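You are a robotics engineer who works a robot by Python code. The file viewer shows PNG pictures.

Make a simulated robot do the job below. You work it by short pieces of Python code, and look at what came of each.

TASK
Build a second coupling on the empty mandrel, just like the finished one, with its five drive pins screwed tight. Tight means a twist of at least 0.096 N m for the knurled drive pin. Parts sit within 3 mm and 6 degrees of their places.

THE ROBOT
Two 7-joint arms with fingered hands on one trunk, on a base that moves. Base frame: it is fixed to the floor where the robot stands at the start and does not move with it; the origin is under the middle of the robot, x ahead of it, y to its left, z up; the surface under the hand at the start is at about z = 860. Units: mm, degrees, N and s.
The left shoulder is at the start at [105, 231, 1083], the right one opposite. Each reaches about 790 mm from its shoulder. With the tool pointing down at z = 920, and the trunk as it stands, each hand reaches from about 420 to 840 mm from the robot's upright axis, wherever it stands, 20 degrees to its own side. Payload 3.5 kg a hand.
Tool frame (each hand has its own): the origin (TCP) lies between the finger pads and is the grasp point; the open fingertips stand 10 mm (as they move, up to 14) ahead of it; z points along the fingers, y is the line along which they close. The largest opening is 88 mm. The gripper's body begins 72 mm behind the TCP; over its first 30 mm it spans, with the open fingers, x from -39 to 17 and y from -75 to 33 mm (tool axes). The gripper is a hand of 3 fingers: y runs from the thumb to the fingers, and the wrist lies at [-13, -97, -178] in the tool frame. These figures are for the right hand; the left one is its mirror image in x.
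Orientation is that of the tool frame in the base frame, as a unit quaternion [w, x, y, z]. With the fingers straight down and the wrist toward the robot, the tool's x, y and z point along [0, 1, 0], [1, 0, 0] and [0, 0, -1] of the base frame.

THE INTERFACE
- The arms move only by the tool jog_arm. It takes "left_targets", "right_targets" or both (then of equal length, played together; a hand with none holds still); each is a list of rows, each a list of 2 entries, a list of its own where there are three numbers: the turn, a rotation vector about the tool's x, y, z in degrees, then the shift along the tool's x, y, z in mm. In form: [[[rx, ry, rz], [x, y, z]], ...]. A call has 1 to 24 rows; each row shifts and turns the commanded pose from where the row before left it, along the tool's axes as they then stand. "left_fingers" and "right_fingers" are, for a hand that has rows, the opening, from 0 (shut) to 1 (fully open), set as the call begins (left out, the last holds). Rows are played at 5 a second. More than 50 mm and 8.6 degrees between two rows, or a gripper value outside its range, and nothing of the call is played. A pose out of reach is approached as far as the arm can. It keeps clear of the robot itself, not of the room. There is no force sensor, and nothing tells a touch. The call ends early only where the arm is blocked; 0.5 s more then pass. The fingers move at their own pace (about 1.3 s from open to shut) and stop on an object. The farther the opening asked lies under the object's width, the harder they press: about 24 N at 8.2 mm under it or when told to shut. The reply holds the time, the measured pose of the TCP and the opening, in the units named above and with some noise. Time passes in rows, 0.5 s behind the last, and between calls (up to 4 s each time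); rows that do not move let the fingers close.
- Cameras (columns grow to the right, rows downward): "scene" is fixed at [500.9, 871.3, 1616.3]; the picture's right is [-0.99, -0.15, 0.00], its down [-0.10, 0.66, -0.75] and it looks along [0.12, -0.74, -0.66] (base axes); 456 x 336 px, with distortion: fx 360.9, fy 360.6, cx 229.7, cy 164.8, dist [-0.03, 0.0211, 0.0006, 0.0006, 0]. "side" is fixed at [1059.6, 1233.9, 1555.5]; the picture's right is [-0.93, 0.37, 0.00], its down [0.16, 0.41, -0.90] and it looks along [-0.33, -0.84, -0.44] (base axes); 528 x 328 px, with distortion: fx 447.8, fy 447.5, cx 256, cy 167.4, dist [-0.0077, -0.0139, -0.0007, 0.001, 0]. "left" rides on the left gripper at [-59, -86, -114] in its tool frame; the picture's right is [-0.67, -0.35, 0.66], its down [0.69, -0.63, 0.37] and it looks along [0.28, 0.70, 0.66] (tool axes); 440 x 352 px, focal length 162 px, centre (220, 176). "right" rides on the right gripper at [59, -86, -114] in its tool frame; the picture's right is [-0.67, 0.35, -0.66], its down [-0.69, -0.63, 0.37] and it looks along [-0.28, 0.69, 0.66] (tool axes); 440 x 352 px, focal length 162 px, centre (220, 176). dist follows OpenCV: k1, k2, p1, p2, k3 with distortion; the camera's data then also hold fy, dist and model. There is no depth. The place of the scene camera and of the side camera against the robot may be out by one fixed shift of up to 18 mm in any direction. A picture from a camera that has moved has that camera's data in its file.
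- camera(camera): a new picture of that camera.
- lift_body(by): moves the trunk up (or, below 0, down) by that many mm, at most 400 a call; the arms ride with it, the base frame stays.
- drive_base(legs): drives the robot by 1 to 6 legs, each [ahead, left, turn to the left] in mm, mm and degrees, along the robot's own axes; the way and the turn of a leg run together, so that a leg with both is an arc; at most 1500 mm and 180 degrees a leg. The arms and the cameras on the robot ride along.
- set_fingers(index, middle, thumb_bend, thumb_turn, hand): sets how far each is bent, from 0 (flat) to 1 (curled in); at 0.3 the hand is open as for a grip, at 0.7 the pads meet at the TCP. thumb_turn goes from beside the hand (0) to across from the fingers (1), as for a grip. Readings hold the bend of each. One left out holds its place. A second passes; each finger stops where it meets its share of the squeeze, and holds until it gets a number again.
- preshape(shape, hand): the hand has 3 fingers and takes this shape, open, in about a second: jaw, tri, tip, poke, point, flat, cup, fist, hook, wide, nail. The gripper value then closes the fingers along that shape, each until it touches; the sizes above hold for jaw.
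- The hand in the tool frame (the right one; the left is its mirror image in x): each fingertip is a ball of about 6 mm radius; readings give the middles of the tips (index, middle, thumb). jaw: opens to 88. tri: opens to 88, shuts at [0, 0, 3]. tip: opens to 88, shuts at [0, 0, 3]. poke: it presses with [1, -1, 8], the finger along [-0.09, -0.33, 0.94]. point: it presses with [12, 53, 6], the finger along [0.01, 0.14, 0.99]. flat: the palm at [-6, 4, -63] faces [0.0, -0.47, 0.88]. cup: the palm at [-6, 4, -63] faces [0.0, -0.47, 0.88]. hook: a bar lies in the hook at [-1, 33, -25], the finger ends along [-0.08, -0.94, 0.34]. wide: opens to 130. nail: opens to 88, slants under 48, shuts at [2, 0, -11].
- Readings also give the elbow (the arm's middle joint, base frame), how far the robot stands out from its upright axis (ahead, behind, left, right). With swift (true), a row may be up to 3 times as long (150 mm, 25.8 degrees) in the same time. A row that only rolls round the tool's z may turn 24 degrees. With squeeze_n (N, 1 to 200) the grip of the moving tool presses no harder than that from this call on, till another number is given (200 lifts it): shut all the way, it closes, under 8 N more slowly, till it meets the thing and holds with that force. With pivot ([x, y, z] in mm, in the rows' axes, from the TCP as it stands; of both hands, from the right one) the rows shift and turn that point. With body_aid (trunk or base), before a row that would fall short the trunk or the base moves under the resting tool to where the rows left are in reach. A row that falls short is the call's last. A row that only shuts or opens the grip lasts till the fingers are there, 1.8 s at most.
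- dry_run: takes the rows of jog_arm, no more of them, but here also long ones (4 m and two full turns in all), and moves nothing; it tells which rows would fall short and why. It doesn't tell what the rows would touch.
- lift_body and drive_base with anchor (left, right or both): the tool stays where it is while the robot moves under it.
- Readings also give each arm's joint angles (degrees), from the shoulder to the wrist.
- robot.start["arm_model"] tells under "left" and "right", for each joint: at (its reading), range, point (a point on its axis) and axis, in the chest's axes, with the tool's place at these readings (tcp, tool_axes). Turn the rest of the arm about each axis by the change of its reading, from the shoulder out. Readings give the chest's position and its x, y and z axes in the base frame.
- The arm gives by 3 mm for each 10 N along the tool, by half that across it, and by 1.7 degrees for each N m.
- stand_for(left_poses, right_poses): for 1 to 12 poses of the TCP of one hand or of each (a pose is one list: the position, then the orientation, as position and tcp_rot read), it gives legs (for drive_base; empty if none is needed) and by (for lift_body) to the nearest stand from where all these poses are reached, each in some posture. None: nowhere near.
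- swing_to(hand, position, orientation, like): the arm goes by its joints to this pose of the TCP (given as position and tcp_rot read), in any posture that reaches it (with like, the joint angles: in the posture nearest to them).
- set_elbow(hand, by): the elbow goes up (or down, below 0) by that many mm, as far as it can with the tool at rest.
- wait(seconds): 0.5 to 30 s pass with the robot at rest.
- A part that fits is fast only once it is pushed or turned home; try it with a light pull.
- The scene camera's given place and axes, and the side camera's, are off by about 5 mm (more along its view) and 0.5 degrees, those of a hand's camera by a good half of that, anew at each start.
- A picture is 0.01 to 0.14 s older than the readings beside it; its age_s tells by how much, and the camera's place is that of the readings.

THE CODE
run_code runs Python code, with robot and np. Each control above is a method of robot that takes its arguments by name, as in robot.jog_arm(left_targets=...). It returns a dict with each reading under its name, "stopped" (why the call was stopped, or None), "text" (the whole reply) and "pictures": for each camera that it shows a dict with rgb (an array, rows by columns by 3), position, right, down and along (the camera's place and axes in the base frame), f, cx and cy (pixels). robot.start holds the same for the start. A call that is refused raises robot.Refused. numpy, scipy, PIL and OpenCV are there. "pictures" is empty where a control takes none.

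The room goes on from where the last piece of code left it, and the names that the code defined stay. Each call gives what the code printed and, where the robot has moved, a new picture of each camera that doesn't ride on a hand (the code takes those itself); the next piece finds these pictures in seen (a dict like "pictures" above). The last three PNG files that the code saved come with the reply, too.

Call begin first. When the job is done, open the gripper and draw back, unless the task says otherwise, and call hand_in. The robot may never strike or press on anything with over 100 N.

Request:
begin()

```text
The code runs in /workdir/runs/start0.
clock: 0.0
left_position: [474.4, 205.0, 1172.7]
left_tcp_rot: [-0.001, 0.707, 0.707, 0.0]
left_gripper_width: 87.5
left_shape: jaw
left_bend: [0.3, 0.3, 0.3, 0.97]
left_fingertips: [[-5.0, 49.1, 1.5], [9.2, 49.5, 3.0], [0.4, -50.4, 1.1]]
left_joint angles: [122.6, 80.1, -58.0, 111.0, 136.5, -122.4, 102.6]
left_elbow: [270.0, 448.2, 1219.7]
right_position: [475.4, -200.9, 1179.2]
right_tcp_rot: [-0.001, 0.707, 0.707, 0.0]
right_gripper_width: 87.3
right_shape: jaw
right_bend: [0.3, 0.3, 0.3, 0.97]
right_fingertips: [[4.6, 48.9, 1.4], [-9.1, 50.4, 3.2], [0.2, -50.1, 0.8]]
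right_joint angles: [127.2, 80.2, -63.1, 109.6, -125.3, 119.9, -161.2]
right_elbow: [263.6, -442.2, 1229.3]
trunk travel left (down, up): [-150.0, 305.0]
robot x, y, heading: [2.0, -2.7, 0.3]
stands out: [540.0, 234.0, 515.0, 510.0]
chest position: [46.4, 1.5, 1065.5]
chest axes: [[0.9694, 0.0, -0.2453], [0.0, 1.0, 0.0], [0.2453, 0.0, 0.9694]]
at 0 s; pictures: scene, side
```

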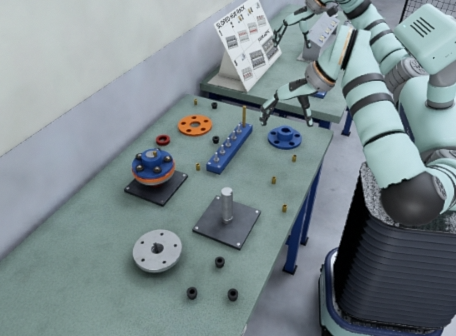

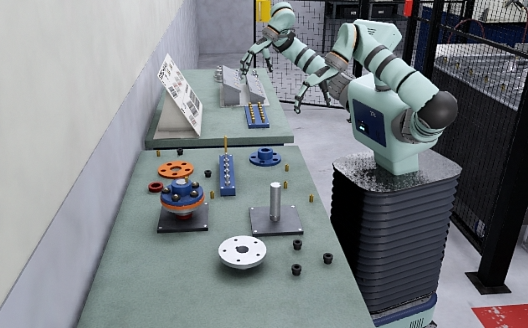

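```python
import numpy as np, cv2, json
from PIL import Image
print(robot.start.keys())
print(robot.start['arm_model'])
def save(pic, name, s=3, crop=None):
    im = pic['rgb']
    if crop is not None:
        x0,y0,x1,y1 = crop
        im = im[y0:y1,x0:x1]
    im = cv2.resize(im, None, fx=s, fy=s, interpolation=cv2.INTER_CUBIC)
    Image.fromarray(im).save(name)
for k,p in robot.start['pictures'].items():
    print(k, {a:b for a,b in p.items() if a!='rgb'})
save(robot.start['pictures']['scene'],'scene.png',4,(100,70,340,320))
save(robot.start['pictures']['side'],'side.png',4,(120,120,360,300))
r=robot.camera(camera='left')
print(r['text'])
print({a:b for a,b in r['pictures']['left'].items() if a!='rgb'})
save(r['pictures']['left'],'left.png',3)
```

```text
dict_keys(['stopped', 'text', 'clock', 'left_position', 'left_tcp_rot', 'left_gripper_width', 'left_shape', 'left_bend', 'left_fingertips', 'left_joint angles', 'left_elbow', 'right_position', 'right_tcp_rot', 'right_gripper_width', 'right_shape', 'right_bend', 'right_fingertips', 'right_joint angles', 'right_elbow', 'trunk travel left (down, up)', 'robot x, y, heading', 'stands out', 'chest position', 'chest axes', 'pictures', 'arm_model'])
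{'left': {'at': [122.65, 80.14, -58.0, 110.97, 136.54, -122.41, 102.6], 'range': [[-66.0, 170.0], [-23.0, 147.0], [-147.0, 147.0], [2.0, 144.0], [-164.0, 164.0], [-164.0, 164.0], [-172.0, 172.0]], 'point': [[35.9, 173.0, 0.5], [52.6, 231.3, 29.9], [87.0, 301.6, 74.9], [177.4, 447.8, 200.4], [208.5, 383.8, 264.8], [245.0, 217.0, 357.7], [288.0, 217.0, 323.3]], 'axis': [[0.0011, -0.9553, -0.2955], [-0.5424, -0.2488, 0.8024], [-0.3811, -0.7783, -0.499], [0.8567, -0.0945, -0.507], [-0.1881, 0.8582, -0.4777], [-0.9186, 0.188, -0.3476], [-0.7809, -0.0002, 0.6246]], 'slides': [False, False, False, False, False, False, False], 'tcp': [383.0, 204.3, 209.4], 'tool_axes': [[-0.0008, 1.0, -0.0006], [0.9688, 0.0009, 0.2477], [0.2477, -0.0004, -0.9688]]}, 'right': {'at': [127.23, 80.17, -63.15, 109.58, -125.29, 119.91, -161.16], 'range': [[-66.0, 170.0], [-23.0, 147.0], [-147.0, 147.0], [2.0, 144.0], [-164.0, 164.0], [-164.0, 164.0], [-172.0, 172.0]], 'point': [[35.9, -173.0, 0.5], [51.7, -231.0, 31.1], [84.2, -300.5, 78.7], [170.3, -444.5, 209.6], [203.3, -380.9, 273.4], [245.3, -214.3, 364.4], [288.2, -214.3, 330.0]], 'axis': [[-0.0011, -0.9553, 0.2955], [0.6077, -0.2353, -0.7585], [0.3598, -0.7699, 0.5271], [-0.862, -0.0581, 0.5036], [0.2159, 0.8568, 0.4683], [0.2149, 0.8198, -0.5309], [0.7805, 0.0006, -0.6252]], 'slides': [False, False, False, False, False, False, False], 'tcp': [383.1, -201.5, 216.0], 'tool_axes': [[-0.0007, 1.0, 0.0002], [0.969, 0.0006, 0.247], [0.247, 0.0003, -0.969]]}}
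scene {'position': array([ 500.9,  871.3, 1616.3]), 'right': array([-0.988 , -0.1543,  0.    ]), 'down': array([-0.1024,  0.6557, -0.7481]), 'along': array([ 0.1154, -0.7391, -0.6636]), 'f': 360.9, 'cx': 229.7, 'cy': 164.8, 'fy': 360.6, 'dist': array([-0.03  ,  0.0211,  0.0006,  0.0006,  0.    ]), 'model': 'radial', 'age_s': 0.102}
right {'position': array([ 389.7, -144.4, 1293.7]), 'right': array([ 0.3519, -0.6687,  0.6549]), 'down': array([-0.6284, -0.6873, -0.3641]), 'along': array([ 0.6937, -0.2835, -0.6622]), 'f': 162.5, 'cx': 220.0, 'cy': 176.0, 'age_s': 0.032}
left {'position': array([ 388.4,  145.5, 1287.3]), 'right': array([-0.3481, -0.6715, -0.6542]), 'down': array([-0.6309,  0.6839, -0.3663]), 'along': array([ 0.6934,  0.2852, -0.6617]), 'f': 162.5, 'cx': 220.0, 'cy': 176.0, 'age_s': 0.044}
side {'position': array([1059.6, 1233.9, 1555.5]), 'right': array([-0.9304,  0.3667,  0.    ]), 'down': array([ 0.1608,  0.4081, -0.8987]), 'along': array([-0.3295, -0.8361, -0.4387]), 'f': 447.8, 'cx': 256.0, 'cy': 167.4, 'fy': 447.5, 'dist': array([-0.0077, -0.0139, -0.0007,  0.001 ,  0.    ]), 'model': 'radial', 'age_s': 0.119}
taken
{'position': array([ 388.4,  145.5, 1287.3]), 'right': array([-0.3481, -0.6715, -0.6542]), 'down': array([-0.6309,  0.6839, -0.3663]), 'along': array([ 0.6934,  0.2852, -0.6617]), 'f': 162.5, 'cx': 220.0, 'cy': 176.0, 'age_s': 0.044}
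at 0 s; pictures: scene.png, side.png, left.png
```

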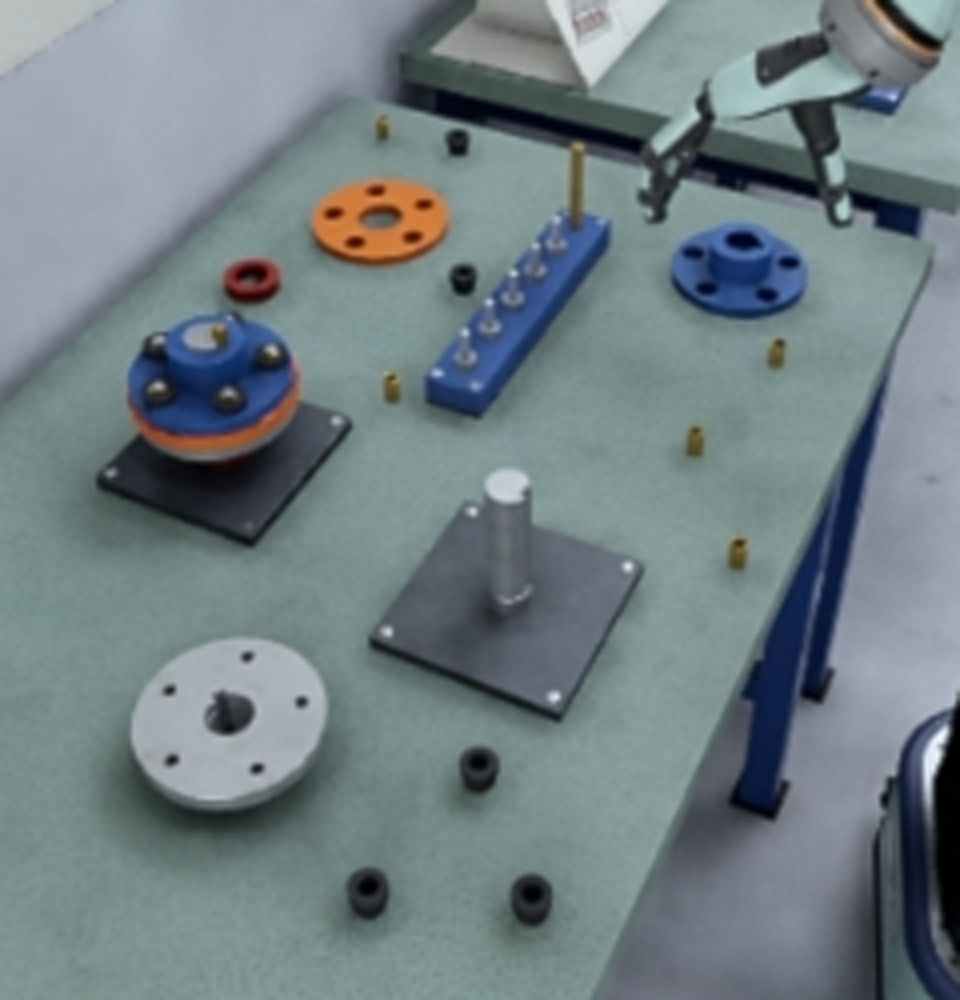

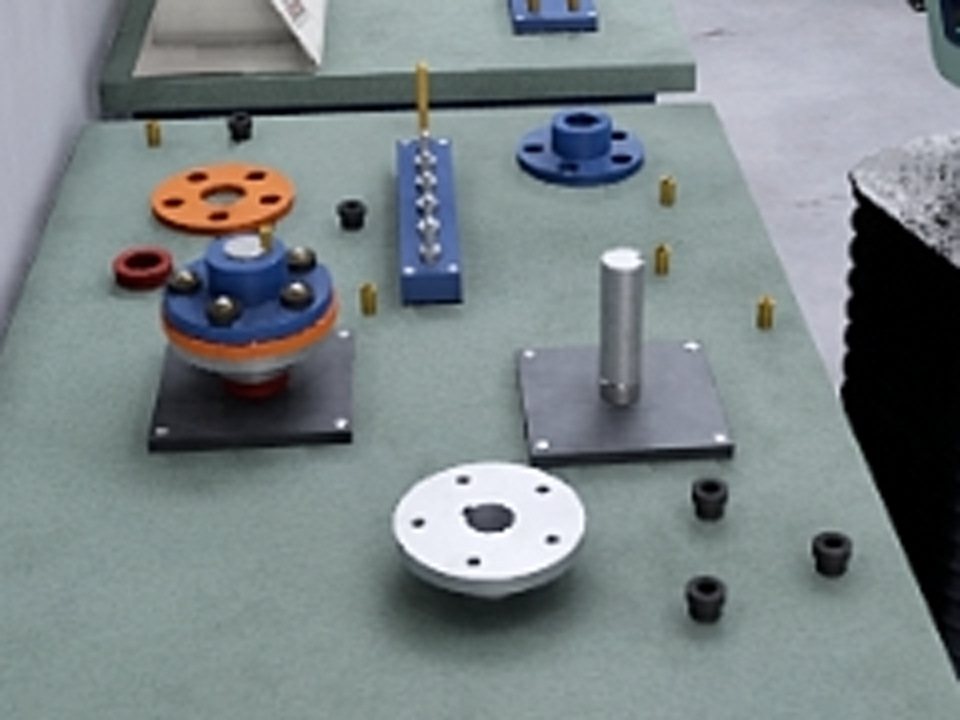

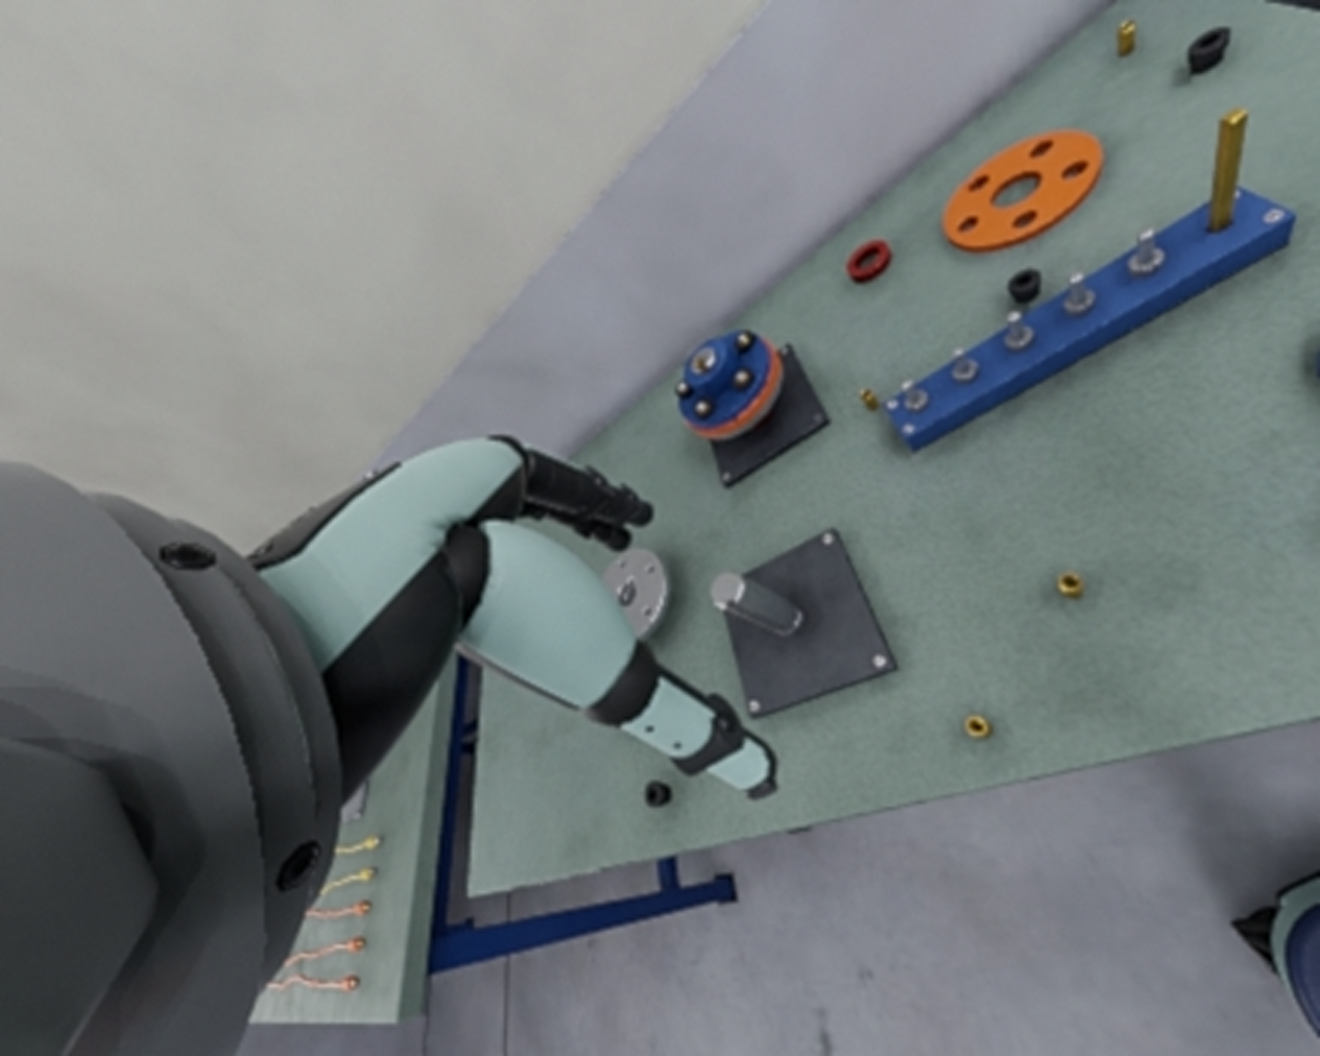

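```python
r=robot.camera(camera='right')
save(r['pictures']['right'],'right.png',3)
import time
```

```text
at 0 s; pictures: right.png
```

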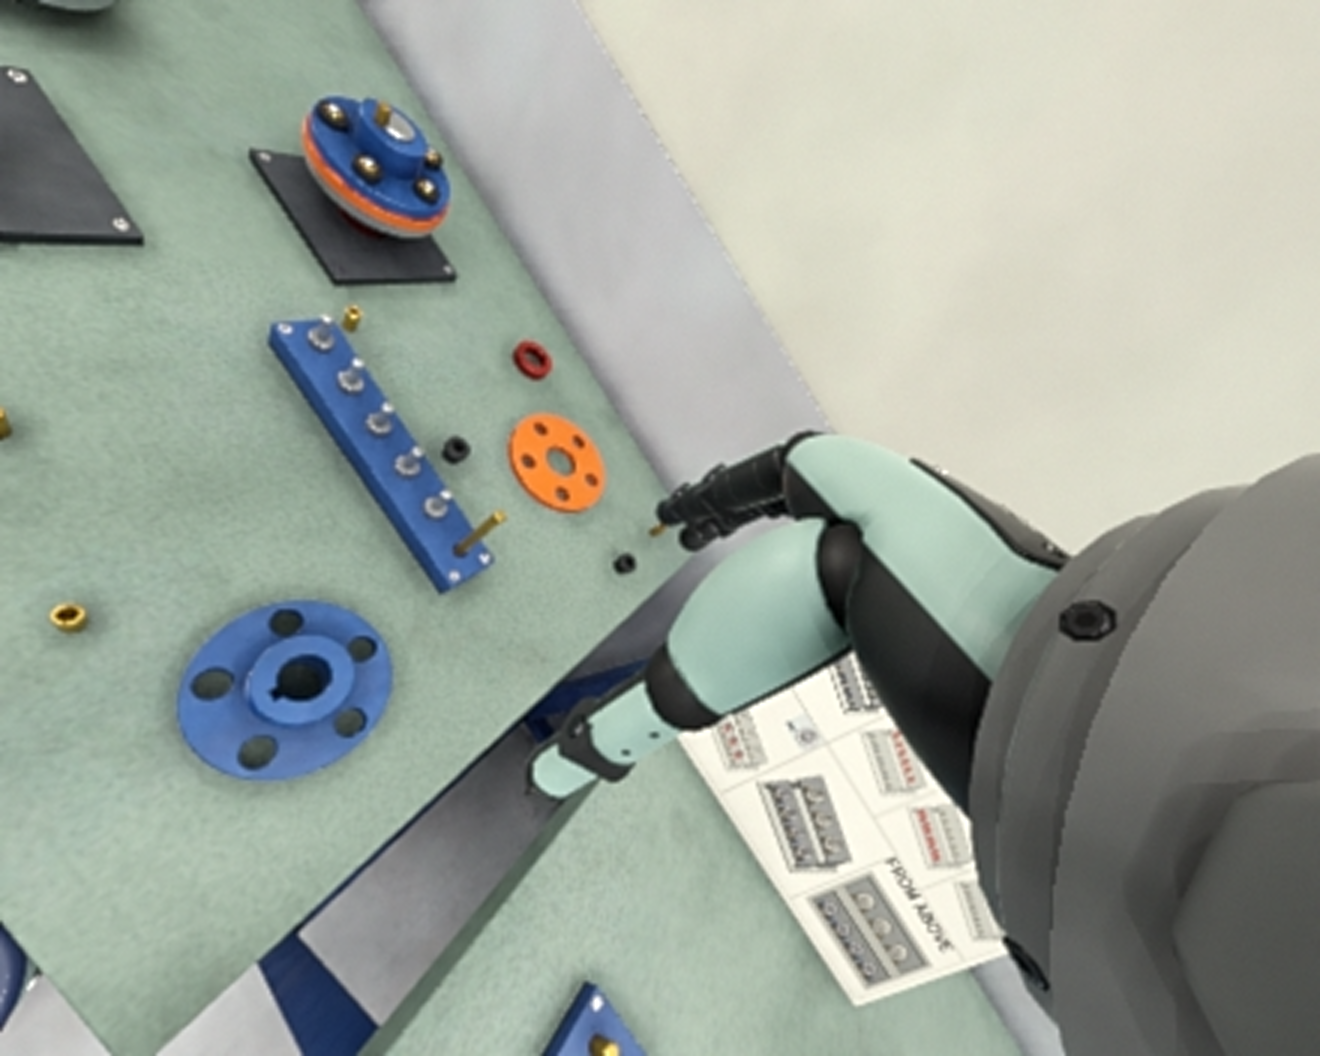

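```python
from scipy.spatial.transform import Rotation as Rot
np.set_printoptions(precision=2, suppress=True, linewidth=160)
def camR(p): return np.array([p['right'],p['down'],p['along']],float)
def ray(p,u,v):
    fy=p.get('fy',p['f'])
    if 'dist' in p:
        K=np.array([[p['f'],0,p['cx']],[0,fy,p['cy']],[0,0,1.]])
        x,y=cv2.undistortPoints(np.array([[[u,v]]],float),K,np.array(p['dist'],float))[0,0]
    else:
        x,y=(u-p['cx'])/p['f'],(v-p['cy'])/fy
    d=camR(p).T@np.array([x,y,1.]); return np.array(p['position'],float), d/np.linalg.norm(d)
def bp(p,u,v,z):
    o,d=ray(p,u,v); return o+d*(z-o[2])/d[2]
def proj(p,X):
    X=np.atleast_2d(np.array(X,float)); c=(X-p['position'])@camR(p).T
    x=c[:,0]/c[:,2]; y=c[:,1]/c[:,2]
    if 'dist' in p:
        k1,k2,p1,p2,k3=p['dist']; r2=x*x+y*y; rad=1+k1*r2+k2*r2*r2+k3*r2**3
        x,y=x*rad+2*p1*x*y+p2*(r2+2*x*x), y*rad+p1*(r2+2*y*y)+2*p2*x*y
    return np.stack([p['f']*x+p['cx'],p.get('fy',p['f'])*y+p['cy']],1)
def tri(obs):
    A=np.zeros((3,3));b=np.zeros(3);R=[]
    for p,u,v in obs:
        o,d=ray(p,u,v); M=np.eye(3)-np.outer(d,d); A+=M; b+=M@o; R.append((M,o))
    X=np.linalg.solve(A,b); return X,[round(float(np.linalg.norm(M@(X-o))),2) for M,o in R]
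P=robot.start['pictures']
sc,sd,L0,R0=P['scene'],P['side'],P['left'],P['right']
S=lambda x,y:(sc,100+(x+.5)/4-.5,70+(y+.5)/4-.5)
D=lambda x,y:(sd,120+(x+.5)/4-.5,120+(y+.5)/4-.5)
Lf=lambda x,y:(L0,(x+.5)/3-.5,(y+.5)/3-.5)
Rf=lambda x,y:(R0,(x+.5)/3-.5,(y+.5)/3-.5)
items={
'mandrel top':[S(508,485),D(622,260),Lf(728,590)],
'model top':[S(203,338),D(245,246),Lf(703,360),Rf(396,124)],
'grey top':[S(229,712),D(489,517),Lf(627,593)],
'red':[S(251,275),D(143,262),Lf(869,258),Rf(533,357)],
'orange':[S(380,217),D(223,195),Lf(1017,190),Rf(561,461)],
'blue top':[S(742,241),D(582,121),Rf(305,679)],
'key top':[S(578,146),D(422,66),Lf(1236,116),Rf(499,516)],
'pin1 top':[S(465,330),Lf(908,385),Rf(327,320)],
'pin5 top':[S(557,217),Lf(1147,234),Rf(446,496)],
'bushA':[S(479,762),D(709,490)],
'bushB':[S(367,885),D(706,588)],
'bushC':[S(532,892),D(832,545),Lf(657,794)],
'bushD':[S(463,272),D(351,208),Lf(1025,281),Rf(457,448)],
'bushE':[S(457,137),D(240,120),Lf(1211,44),Rf(626,562)],
'slvA':[S(738,543),D(766,301),Lf(977,726)],
'slvB':[S(695,431),D(662,248),Lf(1070,582)],
'slvC':[S(777,343),D(667,181),Rf(68,615)],
'slvD':[S(391,377),D(368,288),Lf(868,394),Rf(353,312)],
'slvE':[S(382,120),D(153,124),Lf(1127,26)],
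}
for k,o in items.items():
    print(k,*tri(o), ' hand only:', tri([a for a in o if a[0] is L0 or a[0] is R0]) if sum(a[0] is L0 or a[0] is R0 for a in o)==2 else '')
```

```text
mandrel top [610.09 252.16 975.21] [5.27, 6.16, 2.23]  hand only: 
model top [845.23 141.76 976.77] [8.46, 6.97, 3.91, 2.79]  hand only: (array([839.08, 140.43, 982.55]), [2.3, 2.3])
grey top [758.67 390.45 896.9 ] [6.28, 5.26, 2.82]  hand only: 
red [888.53 -66.47 869.05] [9.08, 7.34, 5.58, 4.09]  hand only: (array([879.  , -64.61, 878.85]), [3.57, 3.57])
orange [ 800.97 -175.56  863.71] [9.42, 6.28, 5.76, 2.62]  hand only: (array([ 796.41, -173.01,  871.13]), [3.53, 3.53])
blue top [ 471.22 -148.72  890.24] [4.13, 7.71, 3.76]  hand only: 
key top [ 619.09 -163.3   962.8 ] [6.98, 6.22, 4.86, 3.92]  hand only: (array([ 615.44, -160.37,  969.19]), [3.63, 3.63])
pin1 top [675.13  40.46 919.11] [3.15, 4.75, 1.74]  hand only: (array([675.18,  39.67, 921.41]), [3.16, 3.16])
pin5 top [ 627.31 -120.3   918.32] [4.4, 6.01, 1.92]  hand only: (array([ 627.98, -120.8 ,  921.02]), [3.84, 3.84])
bushA [604.8  378.48 865.53] [3.89, 3.89]  hand only: 
bushB [652.33 469.9  867.79] [3.27, 3.27]  hand only: 
bushC [560.65 464.34 872.52] [3.02, 4.83, 2.31]  hand only: 
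bushD [707.43 -93.77 871.83] [7.52, 6.75, 5.23, 4.42]  hand only: (array([702.2 , -91.7 , 879.92]), [4.0, 4.0])
bushE [ 754.28 -310.37  870.89] [9.37, 7.21, 6.24, 4.01]  hand only: (array([ 746.77, -303.66,  881.42]), [4.15, 4.15])
slvA [459.74 186.26 876.17] [4.52, 5.55, 1.39]  hand only: 
slvB [497.23  77.33 875.36] [5.59, 5.46, 1.3]  hand only: 
slvC [436.79 -34.73 875.22] [3.65, 8.48, 5.25]  hand only: 
slvD [735.74  55.39 877.46] [6.68, 7.01, 4.19, 4.68]  hand only: (array([728.94,  55.21, 886.08]), [3.27, 3.27])
slvE [ 834.66 -326.77  875.31] [12.57, 4.96, 8.31]  hand only:
at 0 s; pictures: none, as the robot has not moved
```

```python
ST={'r':robot.start}
Rdown=np.array([[0,1,0],[1,0,0],[0,0,-1.]]).T
def Rz(a): return Rot.from_euler('z',a,degrees=True).as_matrix()
def RV(v): return Rot.from_rotvec(np.array(v,float),degrees=True).as_matrix()
def q2R(q): return Rot.from_quat([q[1],q[2],q[3],q[0]]).as_matrix()
def R2q(R):
    q=Rot.from_matrix(R).as_quat(); return [float(q[3]),float(q[0]),float(q[1]),float(q[2])]
def Ryaw(a): return Rz(a)@Rdown
def upd(r):
    if 'left_position' in r: ST['r']=r
    if r.get('stopped'): print('STOPPED:',r['stopped'])
    return r
def pose(h,r=None):
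    r=r or ST['r']; return np.array(r[h+'_position'],float), q2R(r[h+'_tcp_rot'])
def rotv(R): return Rot.from_matrix(R).as_rotvec(degrees=True)
L=[]
for i in range(8):
    r=upd(robot.wait(seconds=0.5)); L.append(np.r_[r['left_position'],r['left_tcp_rot'],r['left_gripper_width'],r['right_position'],np.ravel(r['left_fingertips'])[:3]])
np.set_printoptions(precision=4)
print(np.array(L)); print(r['text'])
np.set_printoptions(precision=2)
for i in range(3):
    r=robot.camera(camera='left'); p=r['pictures']['left']; print(r.keys(), p['position'],p['along'])
```

```text
[[ 474.4    204.3   1172.6     -0.001    0.707    0.707    0.      87.5    475.4   -202.5   1179.3     -5.      49.1      1.5  ]
 [ 474.4    204.3   1172.7     -0.001    0.707    0.707    0.      87.5    475.3   -202.5   1179.4     -5.      49.1      1.5  ]
 [ 474.4    204.3   1172.7     -0.001    0.707    0.707    0.      87.5    475.3   -202.5   1179.4     -5.      49.1      1.5  ]
 [ 474.4    204.3   1172.7     -0.001    0.707    0.707    0.      87.5    475.3   -202.5   1179.4     -5.      49.1      1.5  ]
 [ 474.4    204.3   1172.7     -0.001    0.707    0.707    0.      87.5    475.3   -202.5   1179.4     -5.      49.1      1.5  ]
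 [ 474.4    204.3   1172.7     -0.001    0.707    0.707    0.      87.5    475.3   -202.5   1179.4     -5.      49.1      1.5  ]
 [ 474.4    204.3   1172.7     -0.001    0.707    0.707    0.      87.5    475.3   -202.5   1179.4     -5.      49.1      1.5  ]
 [ 474.4    204.3   1172.7     -0.001    0.707    0.707    0.      87.5    475.3   -202.5   1179.4     -5.      49.1      1.5  ]]
clock: 4.1
left_position: [474.4, 204.3, 1172.7]
left_tcp_rot: [-0.001, 0.707, 0.707, 0.0]
left_gripper_width: 87.5
left_shape: jaw
left_bend: [0.3, 0.3, 0.3, 0.97]
left_fingertips: [[-5.0, 49.1, 1.5], [9.2, 49.5, 3.0], [0.4, -50.4, 1.1]]
left_joint angles: [122.6, 80.1, -58.0, 111.0, 136.5, -122.4, 102.6]
left_elbow: [270.0, 448.2, 1219.7]
right_position: [475.3, -202.5, 1179.4]
right_tcp_rot: [-0.002, 0.707, 0.707, -0.001]
right_gripper_width: 87.3
right_shape: jaw
right_bend: [0.3, 0.3, 0.3, 0.97]
right_fingertips: [[4.6, 48.9, 1.4], [-9.1, 50.4, 3.2], [0.2, -50.1, 0.8]]
right_joint angles: [127.2, 80.2, -63.2, 109.6, -125.3, 119.9, -161.2]
right_elbow: [262.3, -444.5, 1226.0]
trunk travel left (down, up): [-150.0, 305.0]
robot x, y, heading: [2.0, -2.7, 0.3]
stands out: [540.0, 234.0, 515.0, 510.0]
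chest position: [46.4, 1.5, 1065.5]
chest axes: [[0.9694, 0.0, -0.2453], [0.0, 1.0, 0.0], [0.2453, 0.0, 0.9694]]
dict_keys(['stopped', 'text', 'taken', 'pictures']) [ 388.8  145.4 1286.9] [ 0.69  0.29 -0.66]
dict_keys(['stopped', 'text', 'taken', 'pictures']) [ 388.8  145.4 1286.9] [ 0.69  0.29 -0.66]
dict_keys(['stopped', 'text', 'taken', 'pictures']) [ 388.8  145.4 1286.9] [ 0.69  0.29 -0.66]
at 4 s; pictures: scene, side
```

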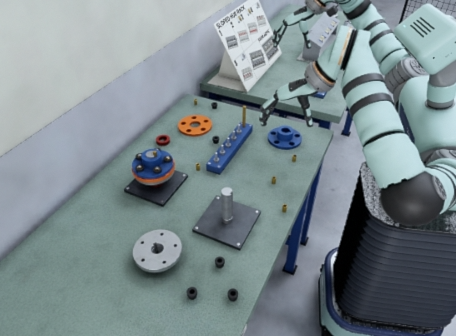

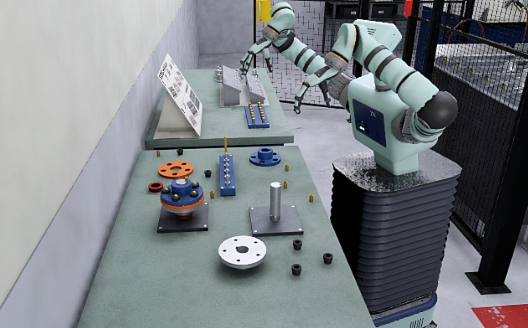

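```python
from scipy.spatial.transform import Slerp
def seg(p0,R0,p1,R1,step=35,ang=7):
    p0=np.array(p0,float);p1=np.array(p1,float)
    w=rotv(R0.T@R1); n=max(1,int(np.ceil(max(np.linalg.norm(p1-p0)/step,np.linalg.norm(w)/ang)-1e-9)))
    rows=[];R=R0
    for i in range(n):
        rows.append([[float(a) for a in w/n],[float(a) for a in R.T@((p1-p0)/n)]]); R=R@RV(w/n)
    return rows
ZR=[[0.,0.,0.],[0.,0.,0.]]
def play(h,rows,f=None,**kw):
    r=None
    for i in range(0,len(rows),24):
        a={h+'_targets':rows[i:i+24]}
        if f is not None and i==0: a[h+'_fingers']=float(f)
        r=upd(robot.jog_arm(**a,**kw))
        if r.get('stopped'): break
    return r
def err(h,p,R):
    p0,R0=pose(h); return np.array(p)-p0, rotv(R@R0.T)
def move(h,p,R=None,step=35,ang=7,f=None,via=(),fix=0,verbose=True,**kw):
    p0,R0=pose(h)
    if R is None: R=R0
    rows=[]
    for pv,Rv in list(via)+[(p,R)]:
        rows+=seg(p0,R0,pv,Rv,step,ang); p0,R0=np.array(pv,float),Rv
    r=play(h,rows,f,**kw)
    for i in range(fix):
        e,w=err(h,p,R)
        if r.get('stopped') or (np.linalg.norm(e)<0.25 and np.linalg.norm(w)<0.2) or np.linalg.norm(e)>8: break
        r=play(h,seg(*pose(h),p,R))
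    e,w=err(h,p,R)
    if verbose: print(h,'at',pose(h)[0],'err',e,w,'w',ST['r'][h+'_gripper_width'])
    return r
def dry(h,p,R,via=()):
    p0,R0=pose(h);rows=[]
    for pv,Rv in list(via)+[(p,R)]:
        rows+=seg(p0,R0,pv,Rv,300,45); p0,R0=np.array(pv,float),Rv
    return robot.dry_run(**{h+'_targets':rows})['text']
PICS={}
def snap(h,name=None,n=1):
    ims=[]
    for i in range(n):
        p=robot.camera(camera=h)['pictures'][h]; ims.append(p['rgb'].astype(np.float32))
    p=dict(p); p['rgb']=np.clip(np.mean(ims,0)+.5,0,255).astype(np.uint8)
    if h in('left','right'):
        p['hand']=h; p['tcp'],p['R']=pose(h); p['tips']=np.array(ST['r'][h+'_fingertips'])
    if name: PICS[name]=p
    return p
print(dry('left',[740,130,1080],Ryaw(-20)))
print(dry('left',[740,130,1030],Ryaw(-20)))
print(robot.stand_for(left_poses=[[835,140,990]+R2q(Ryaw(0)),[758,390,880]+R2q(Ryaw(0)),[460,186,875]+R2q(Ryaw(0))], right_poses=[[835,-326,875]+R2q(Ryaw(0)),[880,-66,870]+R2q(Ryaw(0)),[436,-34,875]+R2q(Ryaw(0))])['text'])
```

```text
every row is in reach
left fingertips at the last pose, as now bent (base frame): [[783.0, 109.0, 1081.0], [788.0, 122.0, 1080.0], [691.0, 147.0, 1081.0]]
every row is in reach
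left fingertips at the last pose, as now bent (base frame): [[783.0, 109.0, 1031.0], [788.0, 121.0, 1030.0], [691.0, 147.0, 1031.0]]
legs: None
by: None
at 4 s; pictures: scene, side
```

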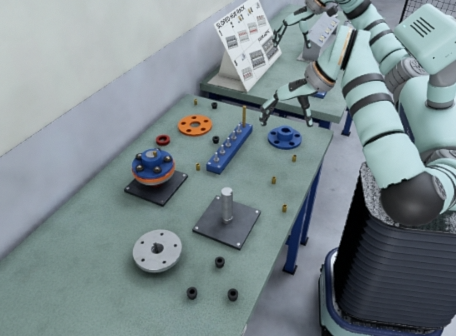

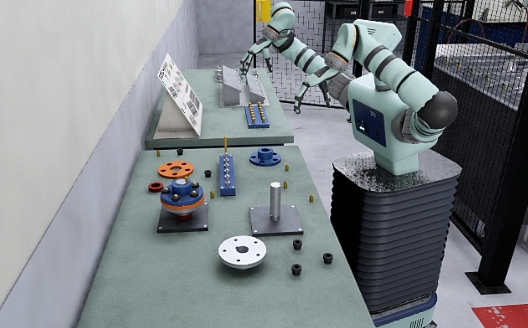

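```python
r=move('left',[780,250,1040],Ryaw(0))
print(r['left_joint angles'], r['chest position'], r['left_elbow'])
def view(p,X,half=80,size=640,up=(0,0,1),interp=cv2.INTER_CUBIC):
    # virtual pinhole camera looking at X from the camera's place; half = mm at X
    o=np.array(p['position'],float); X=np.array(X,float); a=(X-o); d=np.linalg.norm(a); a/=d
    rt=np.cross(a,up); rt/=np.linalg.norm(rt); dn=np.cross(a,rt)
    g=(np.arange(size)-(size-1)/2)*2*half/size
    G=X+g[None,:,None]*rt+g[:,None,None]*dn
    uv=proj(p,G.reshape(-1,3)).reshape(size,size,2).astype(np.float32)
    return cv2.remap(p['rgb'],uv[...,0],uv[...,1],interp)
def ortho(p,X,half=80,size=640,grid=0):
    # top view on the plane z=X[2]; picture up = +x, picture left = +y
    X=np.array(X,float); g=(np.arange(size)-(size-1)/2)*2*half/size
    G=X+g[None,:,None]*np.array([0,-1,0])+g[:,None,None]*np.array([-1,0,0])
    uv=proj(p,G.reshape(-1,3)).reshape(size,size,2).astype(np.float32)
    im=cv2.remap(p['rgb'],uv[...,0],uv[...,1],cv2.INTER_CUBIC)
    if grid:
        s=size/(2*half)
        for k in np.arange(-(half//grid),half//grid+1):
            c=int(round((size-1)/2+k*grid*s))
            for k2 in np.arange(-(half//grid),half//grid+1):
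                c2=int(round((size-1)/2+k2*grid*s)); cv2.circle(im,(c,c2),2 if (k==0 and k2==0) else 1,(255,0,255),-1)
    return im
def out(ims,name='o.png'):
    if isinstance(ims,np.ndarray): ims=[ims]
    if isinstance(ims[0],list): im=np.vstack([np.hstack(r) for r in ims])
    else: im=np.hstack(ims)
    Image.fromarray(im).save(name)
p=snap('left','L1',4)
save(p,'a.png',2)
out(view(p,[840,140,930],90,700),'b.png')
```

```text
left at [ 778.6  250.8 1042.8] err [ 1.4 -0.8 -2.8] [0. 0. 0.] w 87.5
[112.4, 33.7, -53.5, 14.0, 92.2, -82.4, 27.7] [48.3, -0.2, 1067.0] [398.8, 254.4, 1150.2]
at 8 s; pictures: scene, side, a.png, b.png
```

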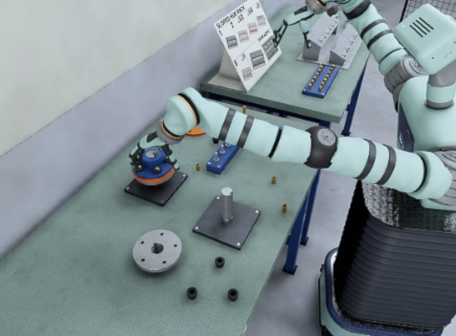

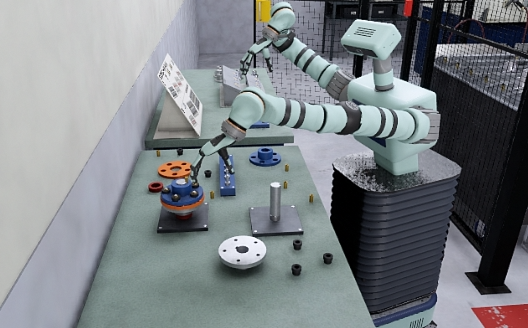

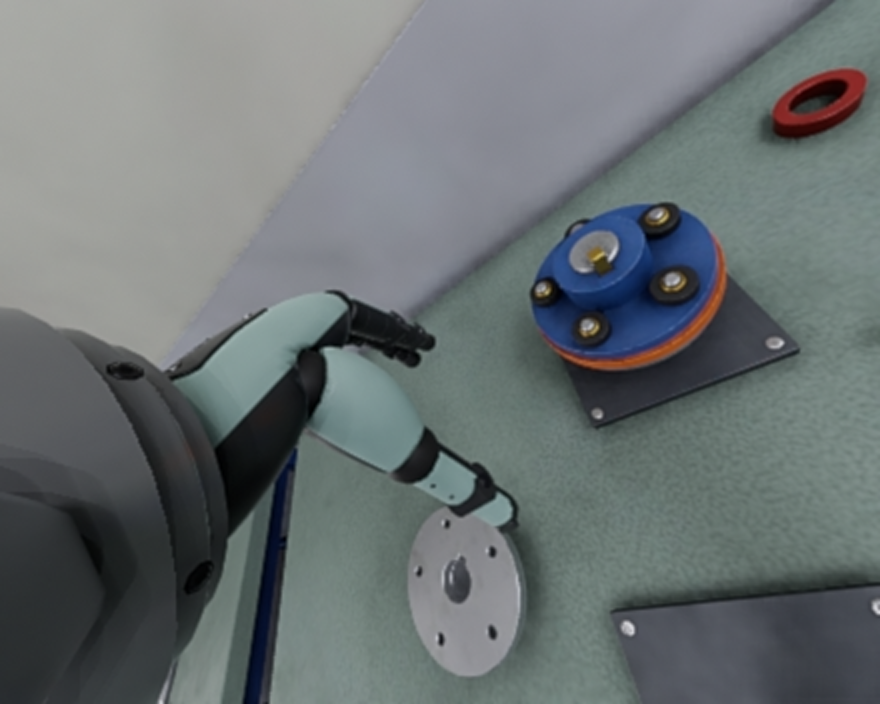

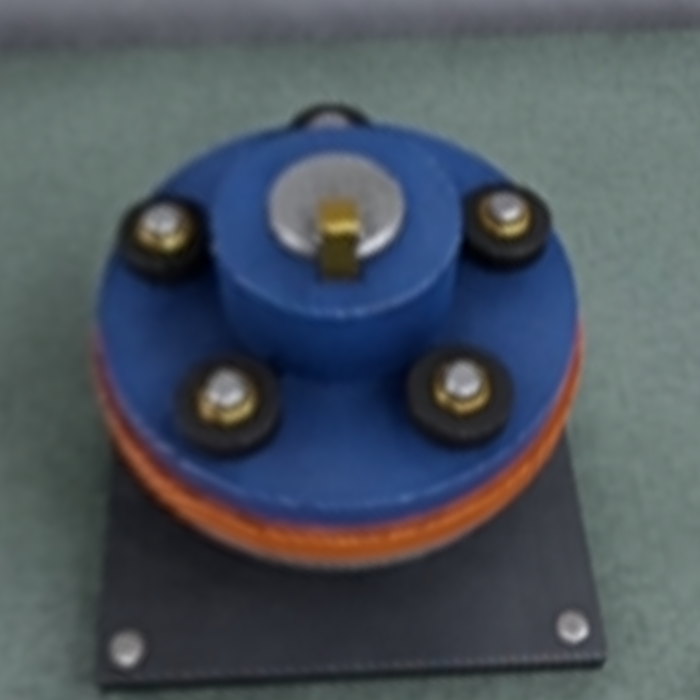

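```python
print(dry('left',[760,275,930],Ryaw(0)))
r=move('left',[770,275,930],Ryaw(0),via=[([770,275,1040],Ryaw(0))]) if False else None
# clearance check of the wrist to the empty mandrel (top 978 at 608,250): wrist is 97 behind and 178 above the TCP
r=move('left',[790,262,945],Ryaw(0),via=[([790,262,1040],Ryaw(0))])
p=snap('left','L2',4)
save(p,'a.png',2)
out(view(p,[840,140,925],85,800),'b.png')
```

```text
every row is in reach
left fingertips at the last pose, as now bent (base frame): [[809.0, 269.0, 928.0], [810.0, 283.0, 927.0], [710.0, 274.0, 928.0]]
left at [ 779.2  250.1 1044. ] err [ 10.8  11.9 -99. ] [0.   0.16 0.08] w 87.5
at 8 s; pictures: scene, side, a.png, b.png
```

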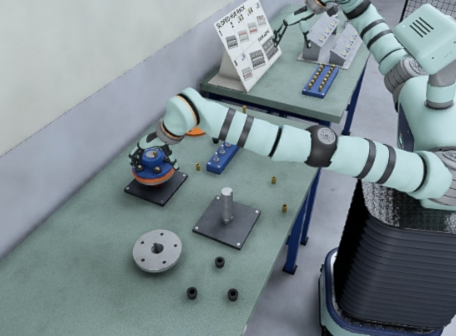

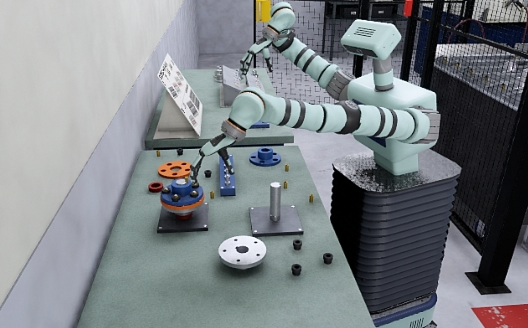

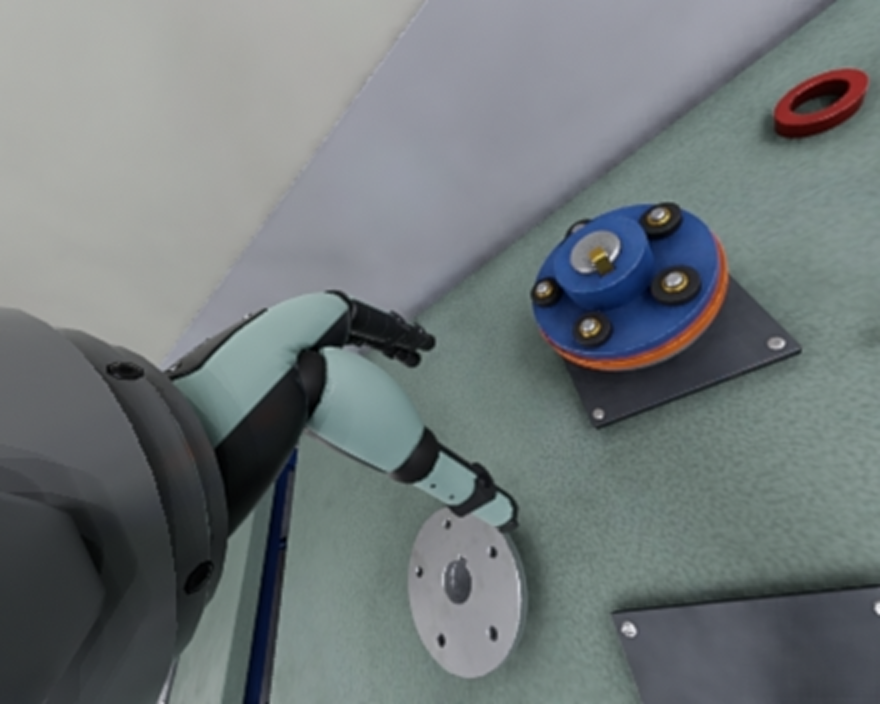

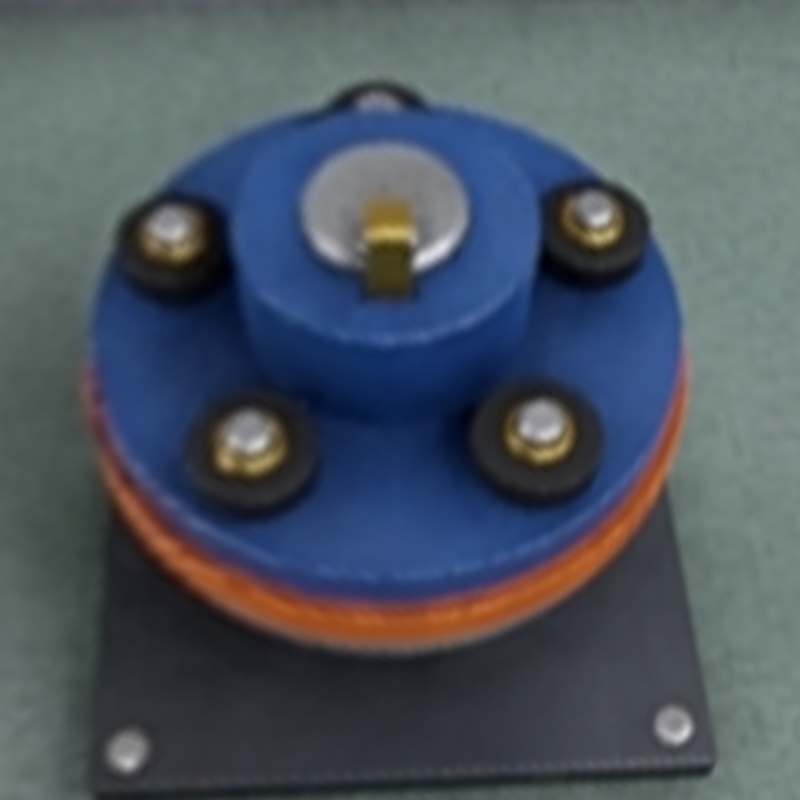

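```python
print(r['text'][:400]); print({k:v for k,v in r.items() if k not in ST['r'] or k not in robot.start})
r=move('left',[765,262,950],Ryaw(0),via=[([765,255,1030],Ryaw(0))])
print(r['text'][:200])
p=snap('left','L3',4)
out(view(p,[840,140,925],85,800),'b.png')
```

```text
clock: 8.2
left_position: [779.2, 250.1, 1044.0]
left_tcp_rot: [0.001, 0.708, 0.707, 0.001]
left_gripper_width: 87.5
left_shape: jaw
left_bend: [0.3, 0.3, 0.3, 0.97]
left_fingertips: [[-5.0, 49.1, 1.5], [9.2, 49.5, 3.0], [0.4, -50.4, 1.1]]
left_joint angles: [112.6, 33.4, -53.5, 13.1, 92.2, -82.1, 27.0]
left_elbow: [400.7, 252.4, 1154.5]
left hand out of reach, approached as far as the arm can: ro
{'left hand out of reach, approached as far as the arm can': 'row 1 (row 1: the arm is stretched; short by 16.0 mm and 0.0 degrees)', "left joints allow a turn about the tool's z of": [0.0, -20.0]}
left at [763.  261.6 947.6] err [2.  0.4 2.4] [0.   0.16 0.08] w 87.5
clock: 9.5
left_position: [763.0, 261.6, 947.6]
left_tcp_rot: [0.001, 0.708, 0.707, 0.001]
left_gripper_width: 87.5
left_shape: jaw
left_bend: [0.3, 0.3, 0.3, 0.97]
left_fingertips: [[-5.0, 49.1, 1.5]
at 9 s; pictures: scene, side, b.png
```

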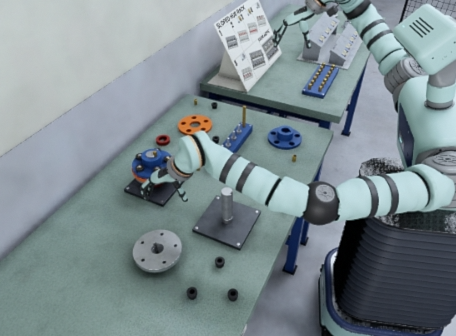

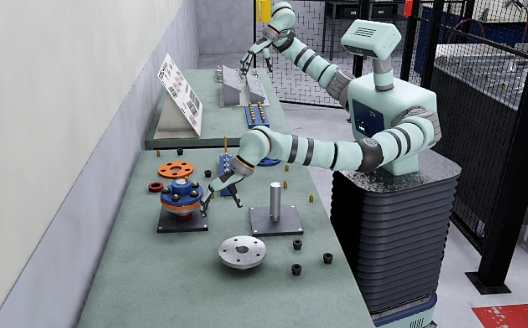

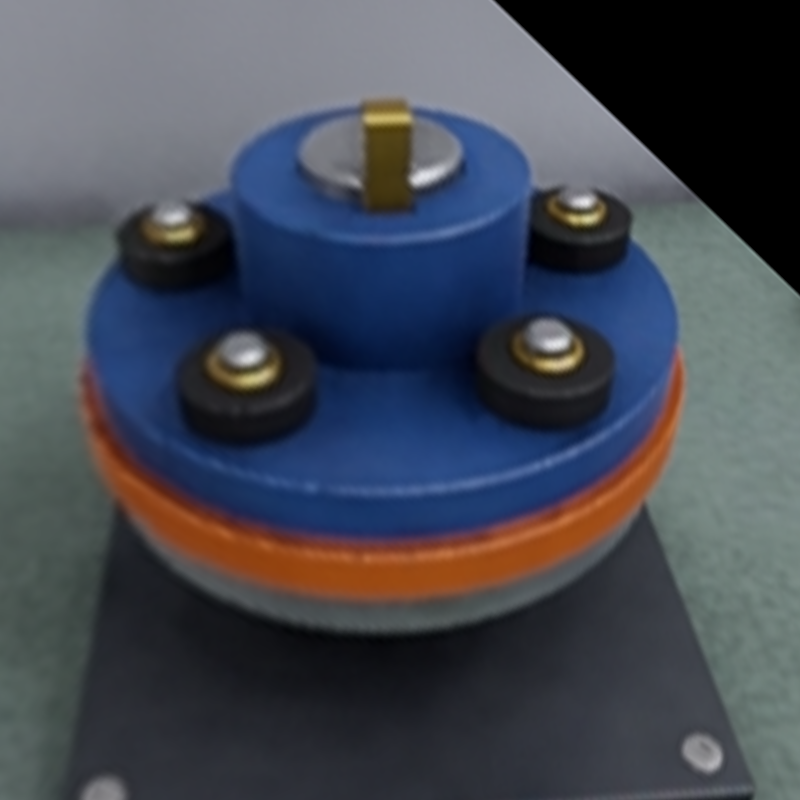

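```python
BASEKEYS=set(robot.start.keys())
def upd(r):
    if 'left_position' in r: ST['r']=r
    if r.get('stopped'): print('STOPPED:',r['stopped'])
    r['short']=False
    for k,v in list(r.items()):
        if k not in BASEKEYS and k!='short':
            if 'joints allow' in k: ST['allow']=(k,v); continue
            print('  !',k,':',v)
            if 'out of reach' in k: r['short']=True
    return r
def play(h,rows,f=None,**kw):
    r=None
    for i in range(0,len(rows),24):
        a={h+'_targets':rows[i:i+24]}
        if f is not None and i==0: a[h+'_fingers']=float(f)
        r=upd(robot.jog_arm(**a,**kw))
        if r.get('stopped') or r['short']: break
    return r
r=move('left',[720,230,1040],Ryaw(0),via=[([750,262,1040],Ryaw(0))])
p=snap('left','L4',4)
r=move('left',[660,130,1020],Ryaw(-20),via=[([660,130,1040],Ryaw(-20))])
p=snap('left','L5',4)
r=move('left',[640,110,960],Ryaw(-20))
p=snap('left','L6',4)
out(view(p,[665,0,900],70,800),'b.png')
r=move('left',[560,330,1020],Ryaw(0),via=[([640,110,1040],Ryaw(-20)),([560,330,1040],Ryaw(0))])
p=snap('left','L7',4)
out(view(p,[608,250,920],90,800),'c.png')
save(p,'d.png',2)
```

```text
left at [ 720.3  230.1 1039.6] err [-0.3 -0.1  0.4] [ 0.08 -0.4  -0.4 ] w 87.5
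left at [ 661.8  130.8 1018.8] err [-1.8 -0.8  1.2] [-0.2   0.28 -0.21] w 87.5
left at [640.3 109.8 960. ] err [-0.3  0.2  0. ] [ 0.23 -0.12  0.36] w 87.5
left at [ 558.7  331.8 1021. ] err [ 1.3 -1.8 -1. ] [-0.32  0.   -0.24] w 87.5
at 17 s; pictures: scene, side, b.png, c.png, d.png
```

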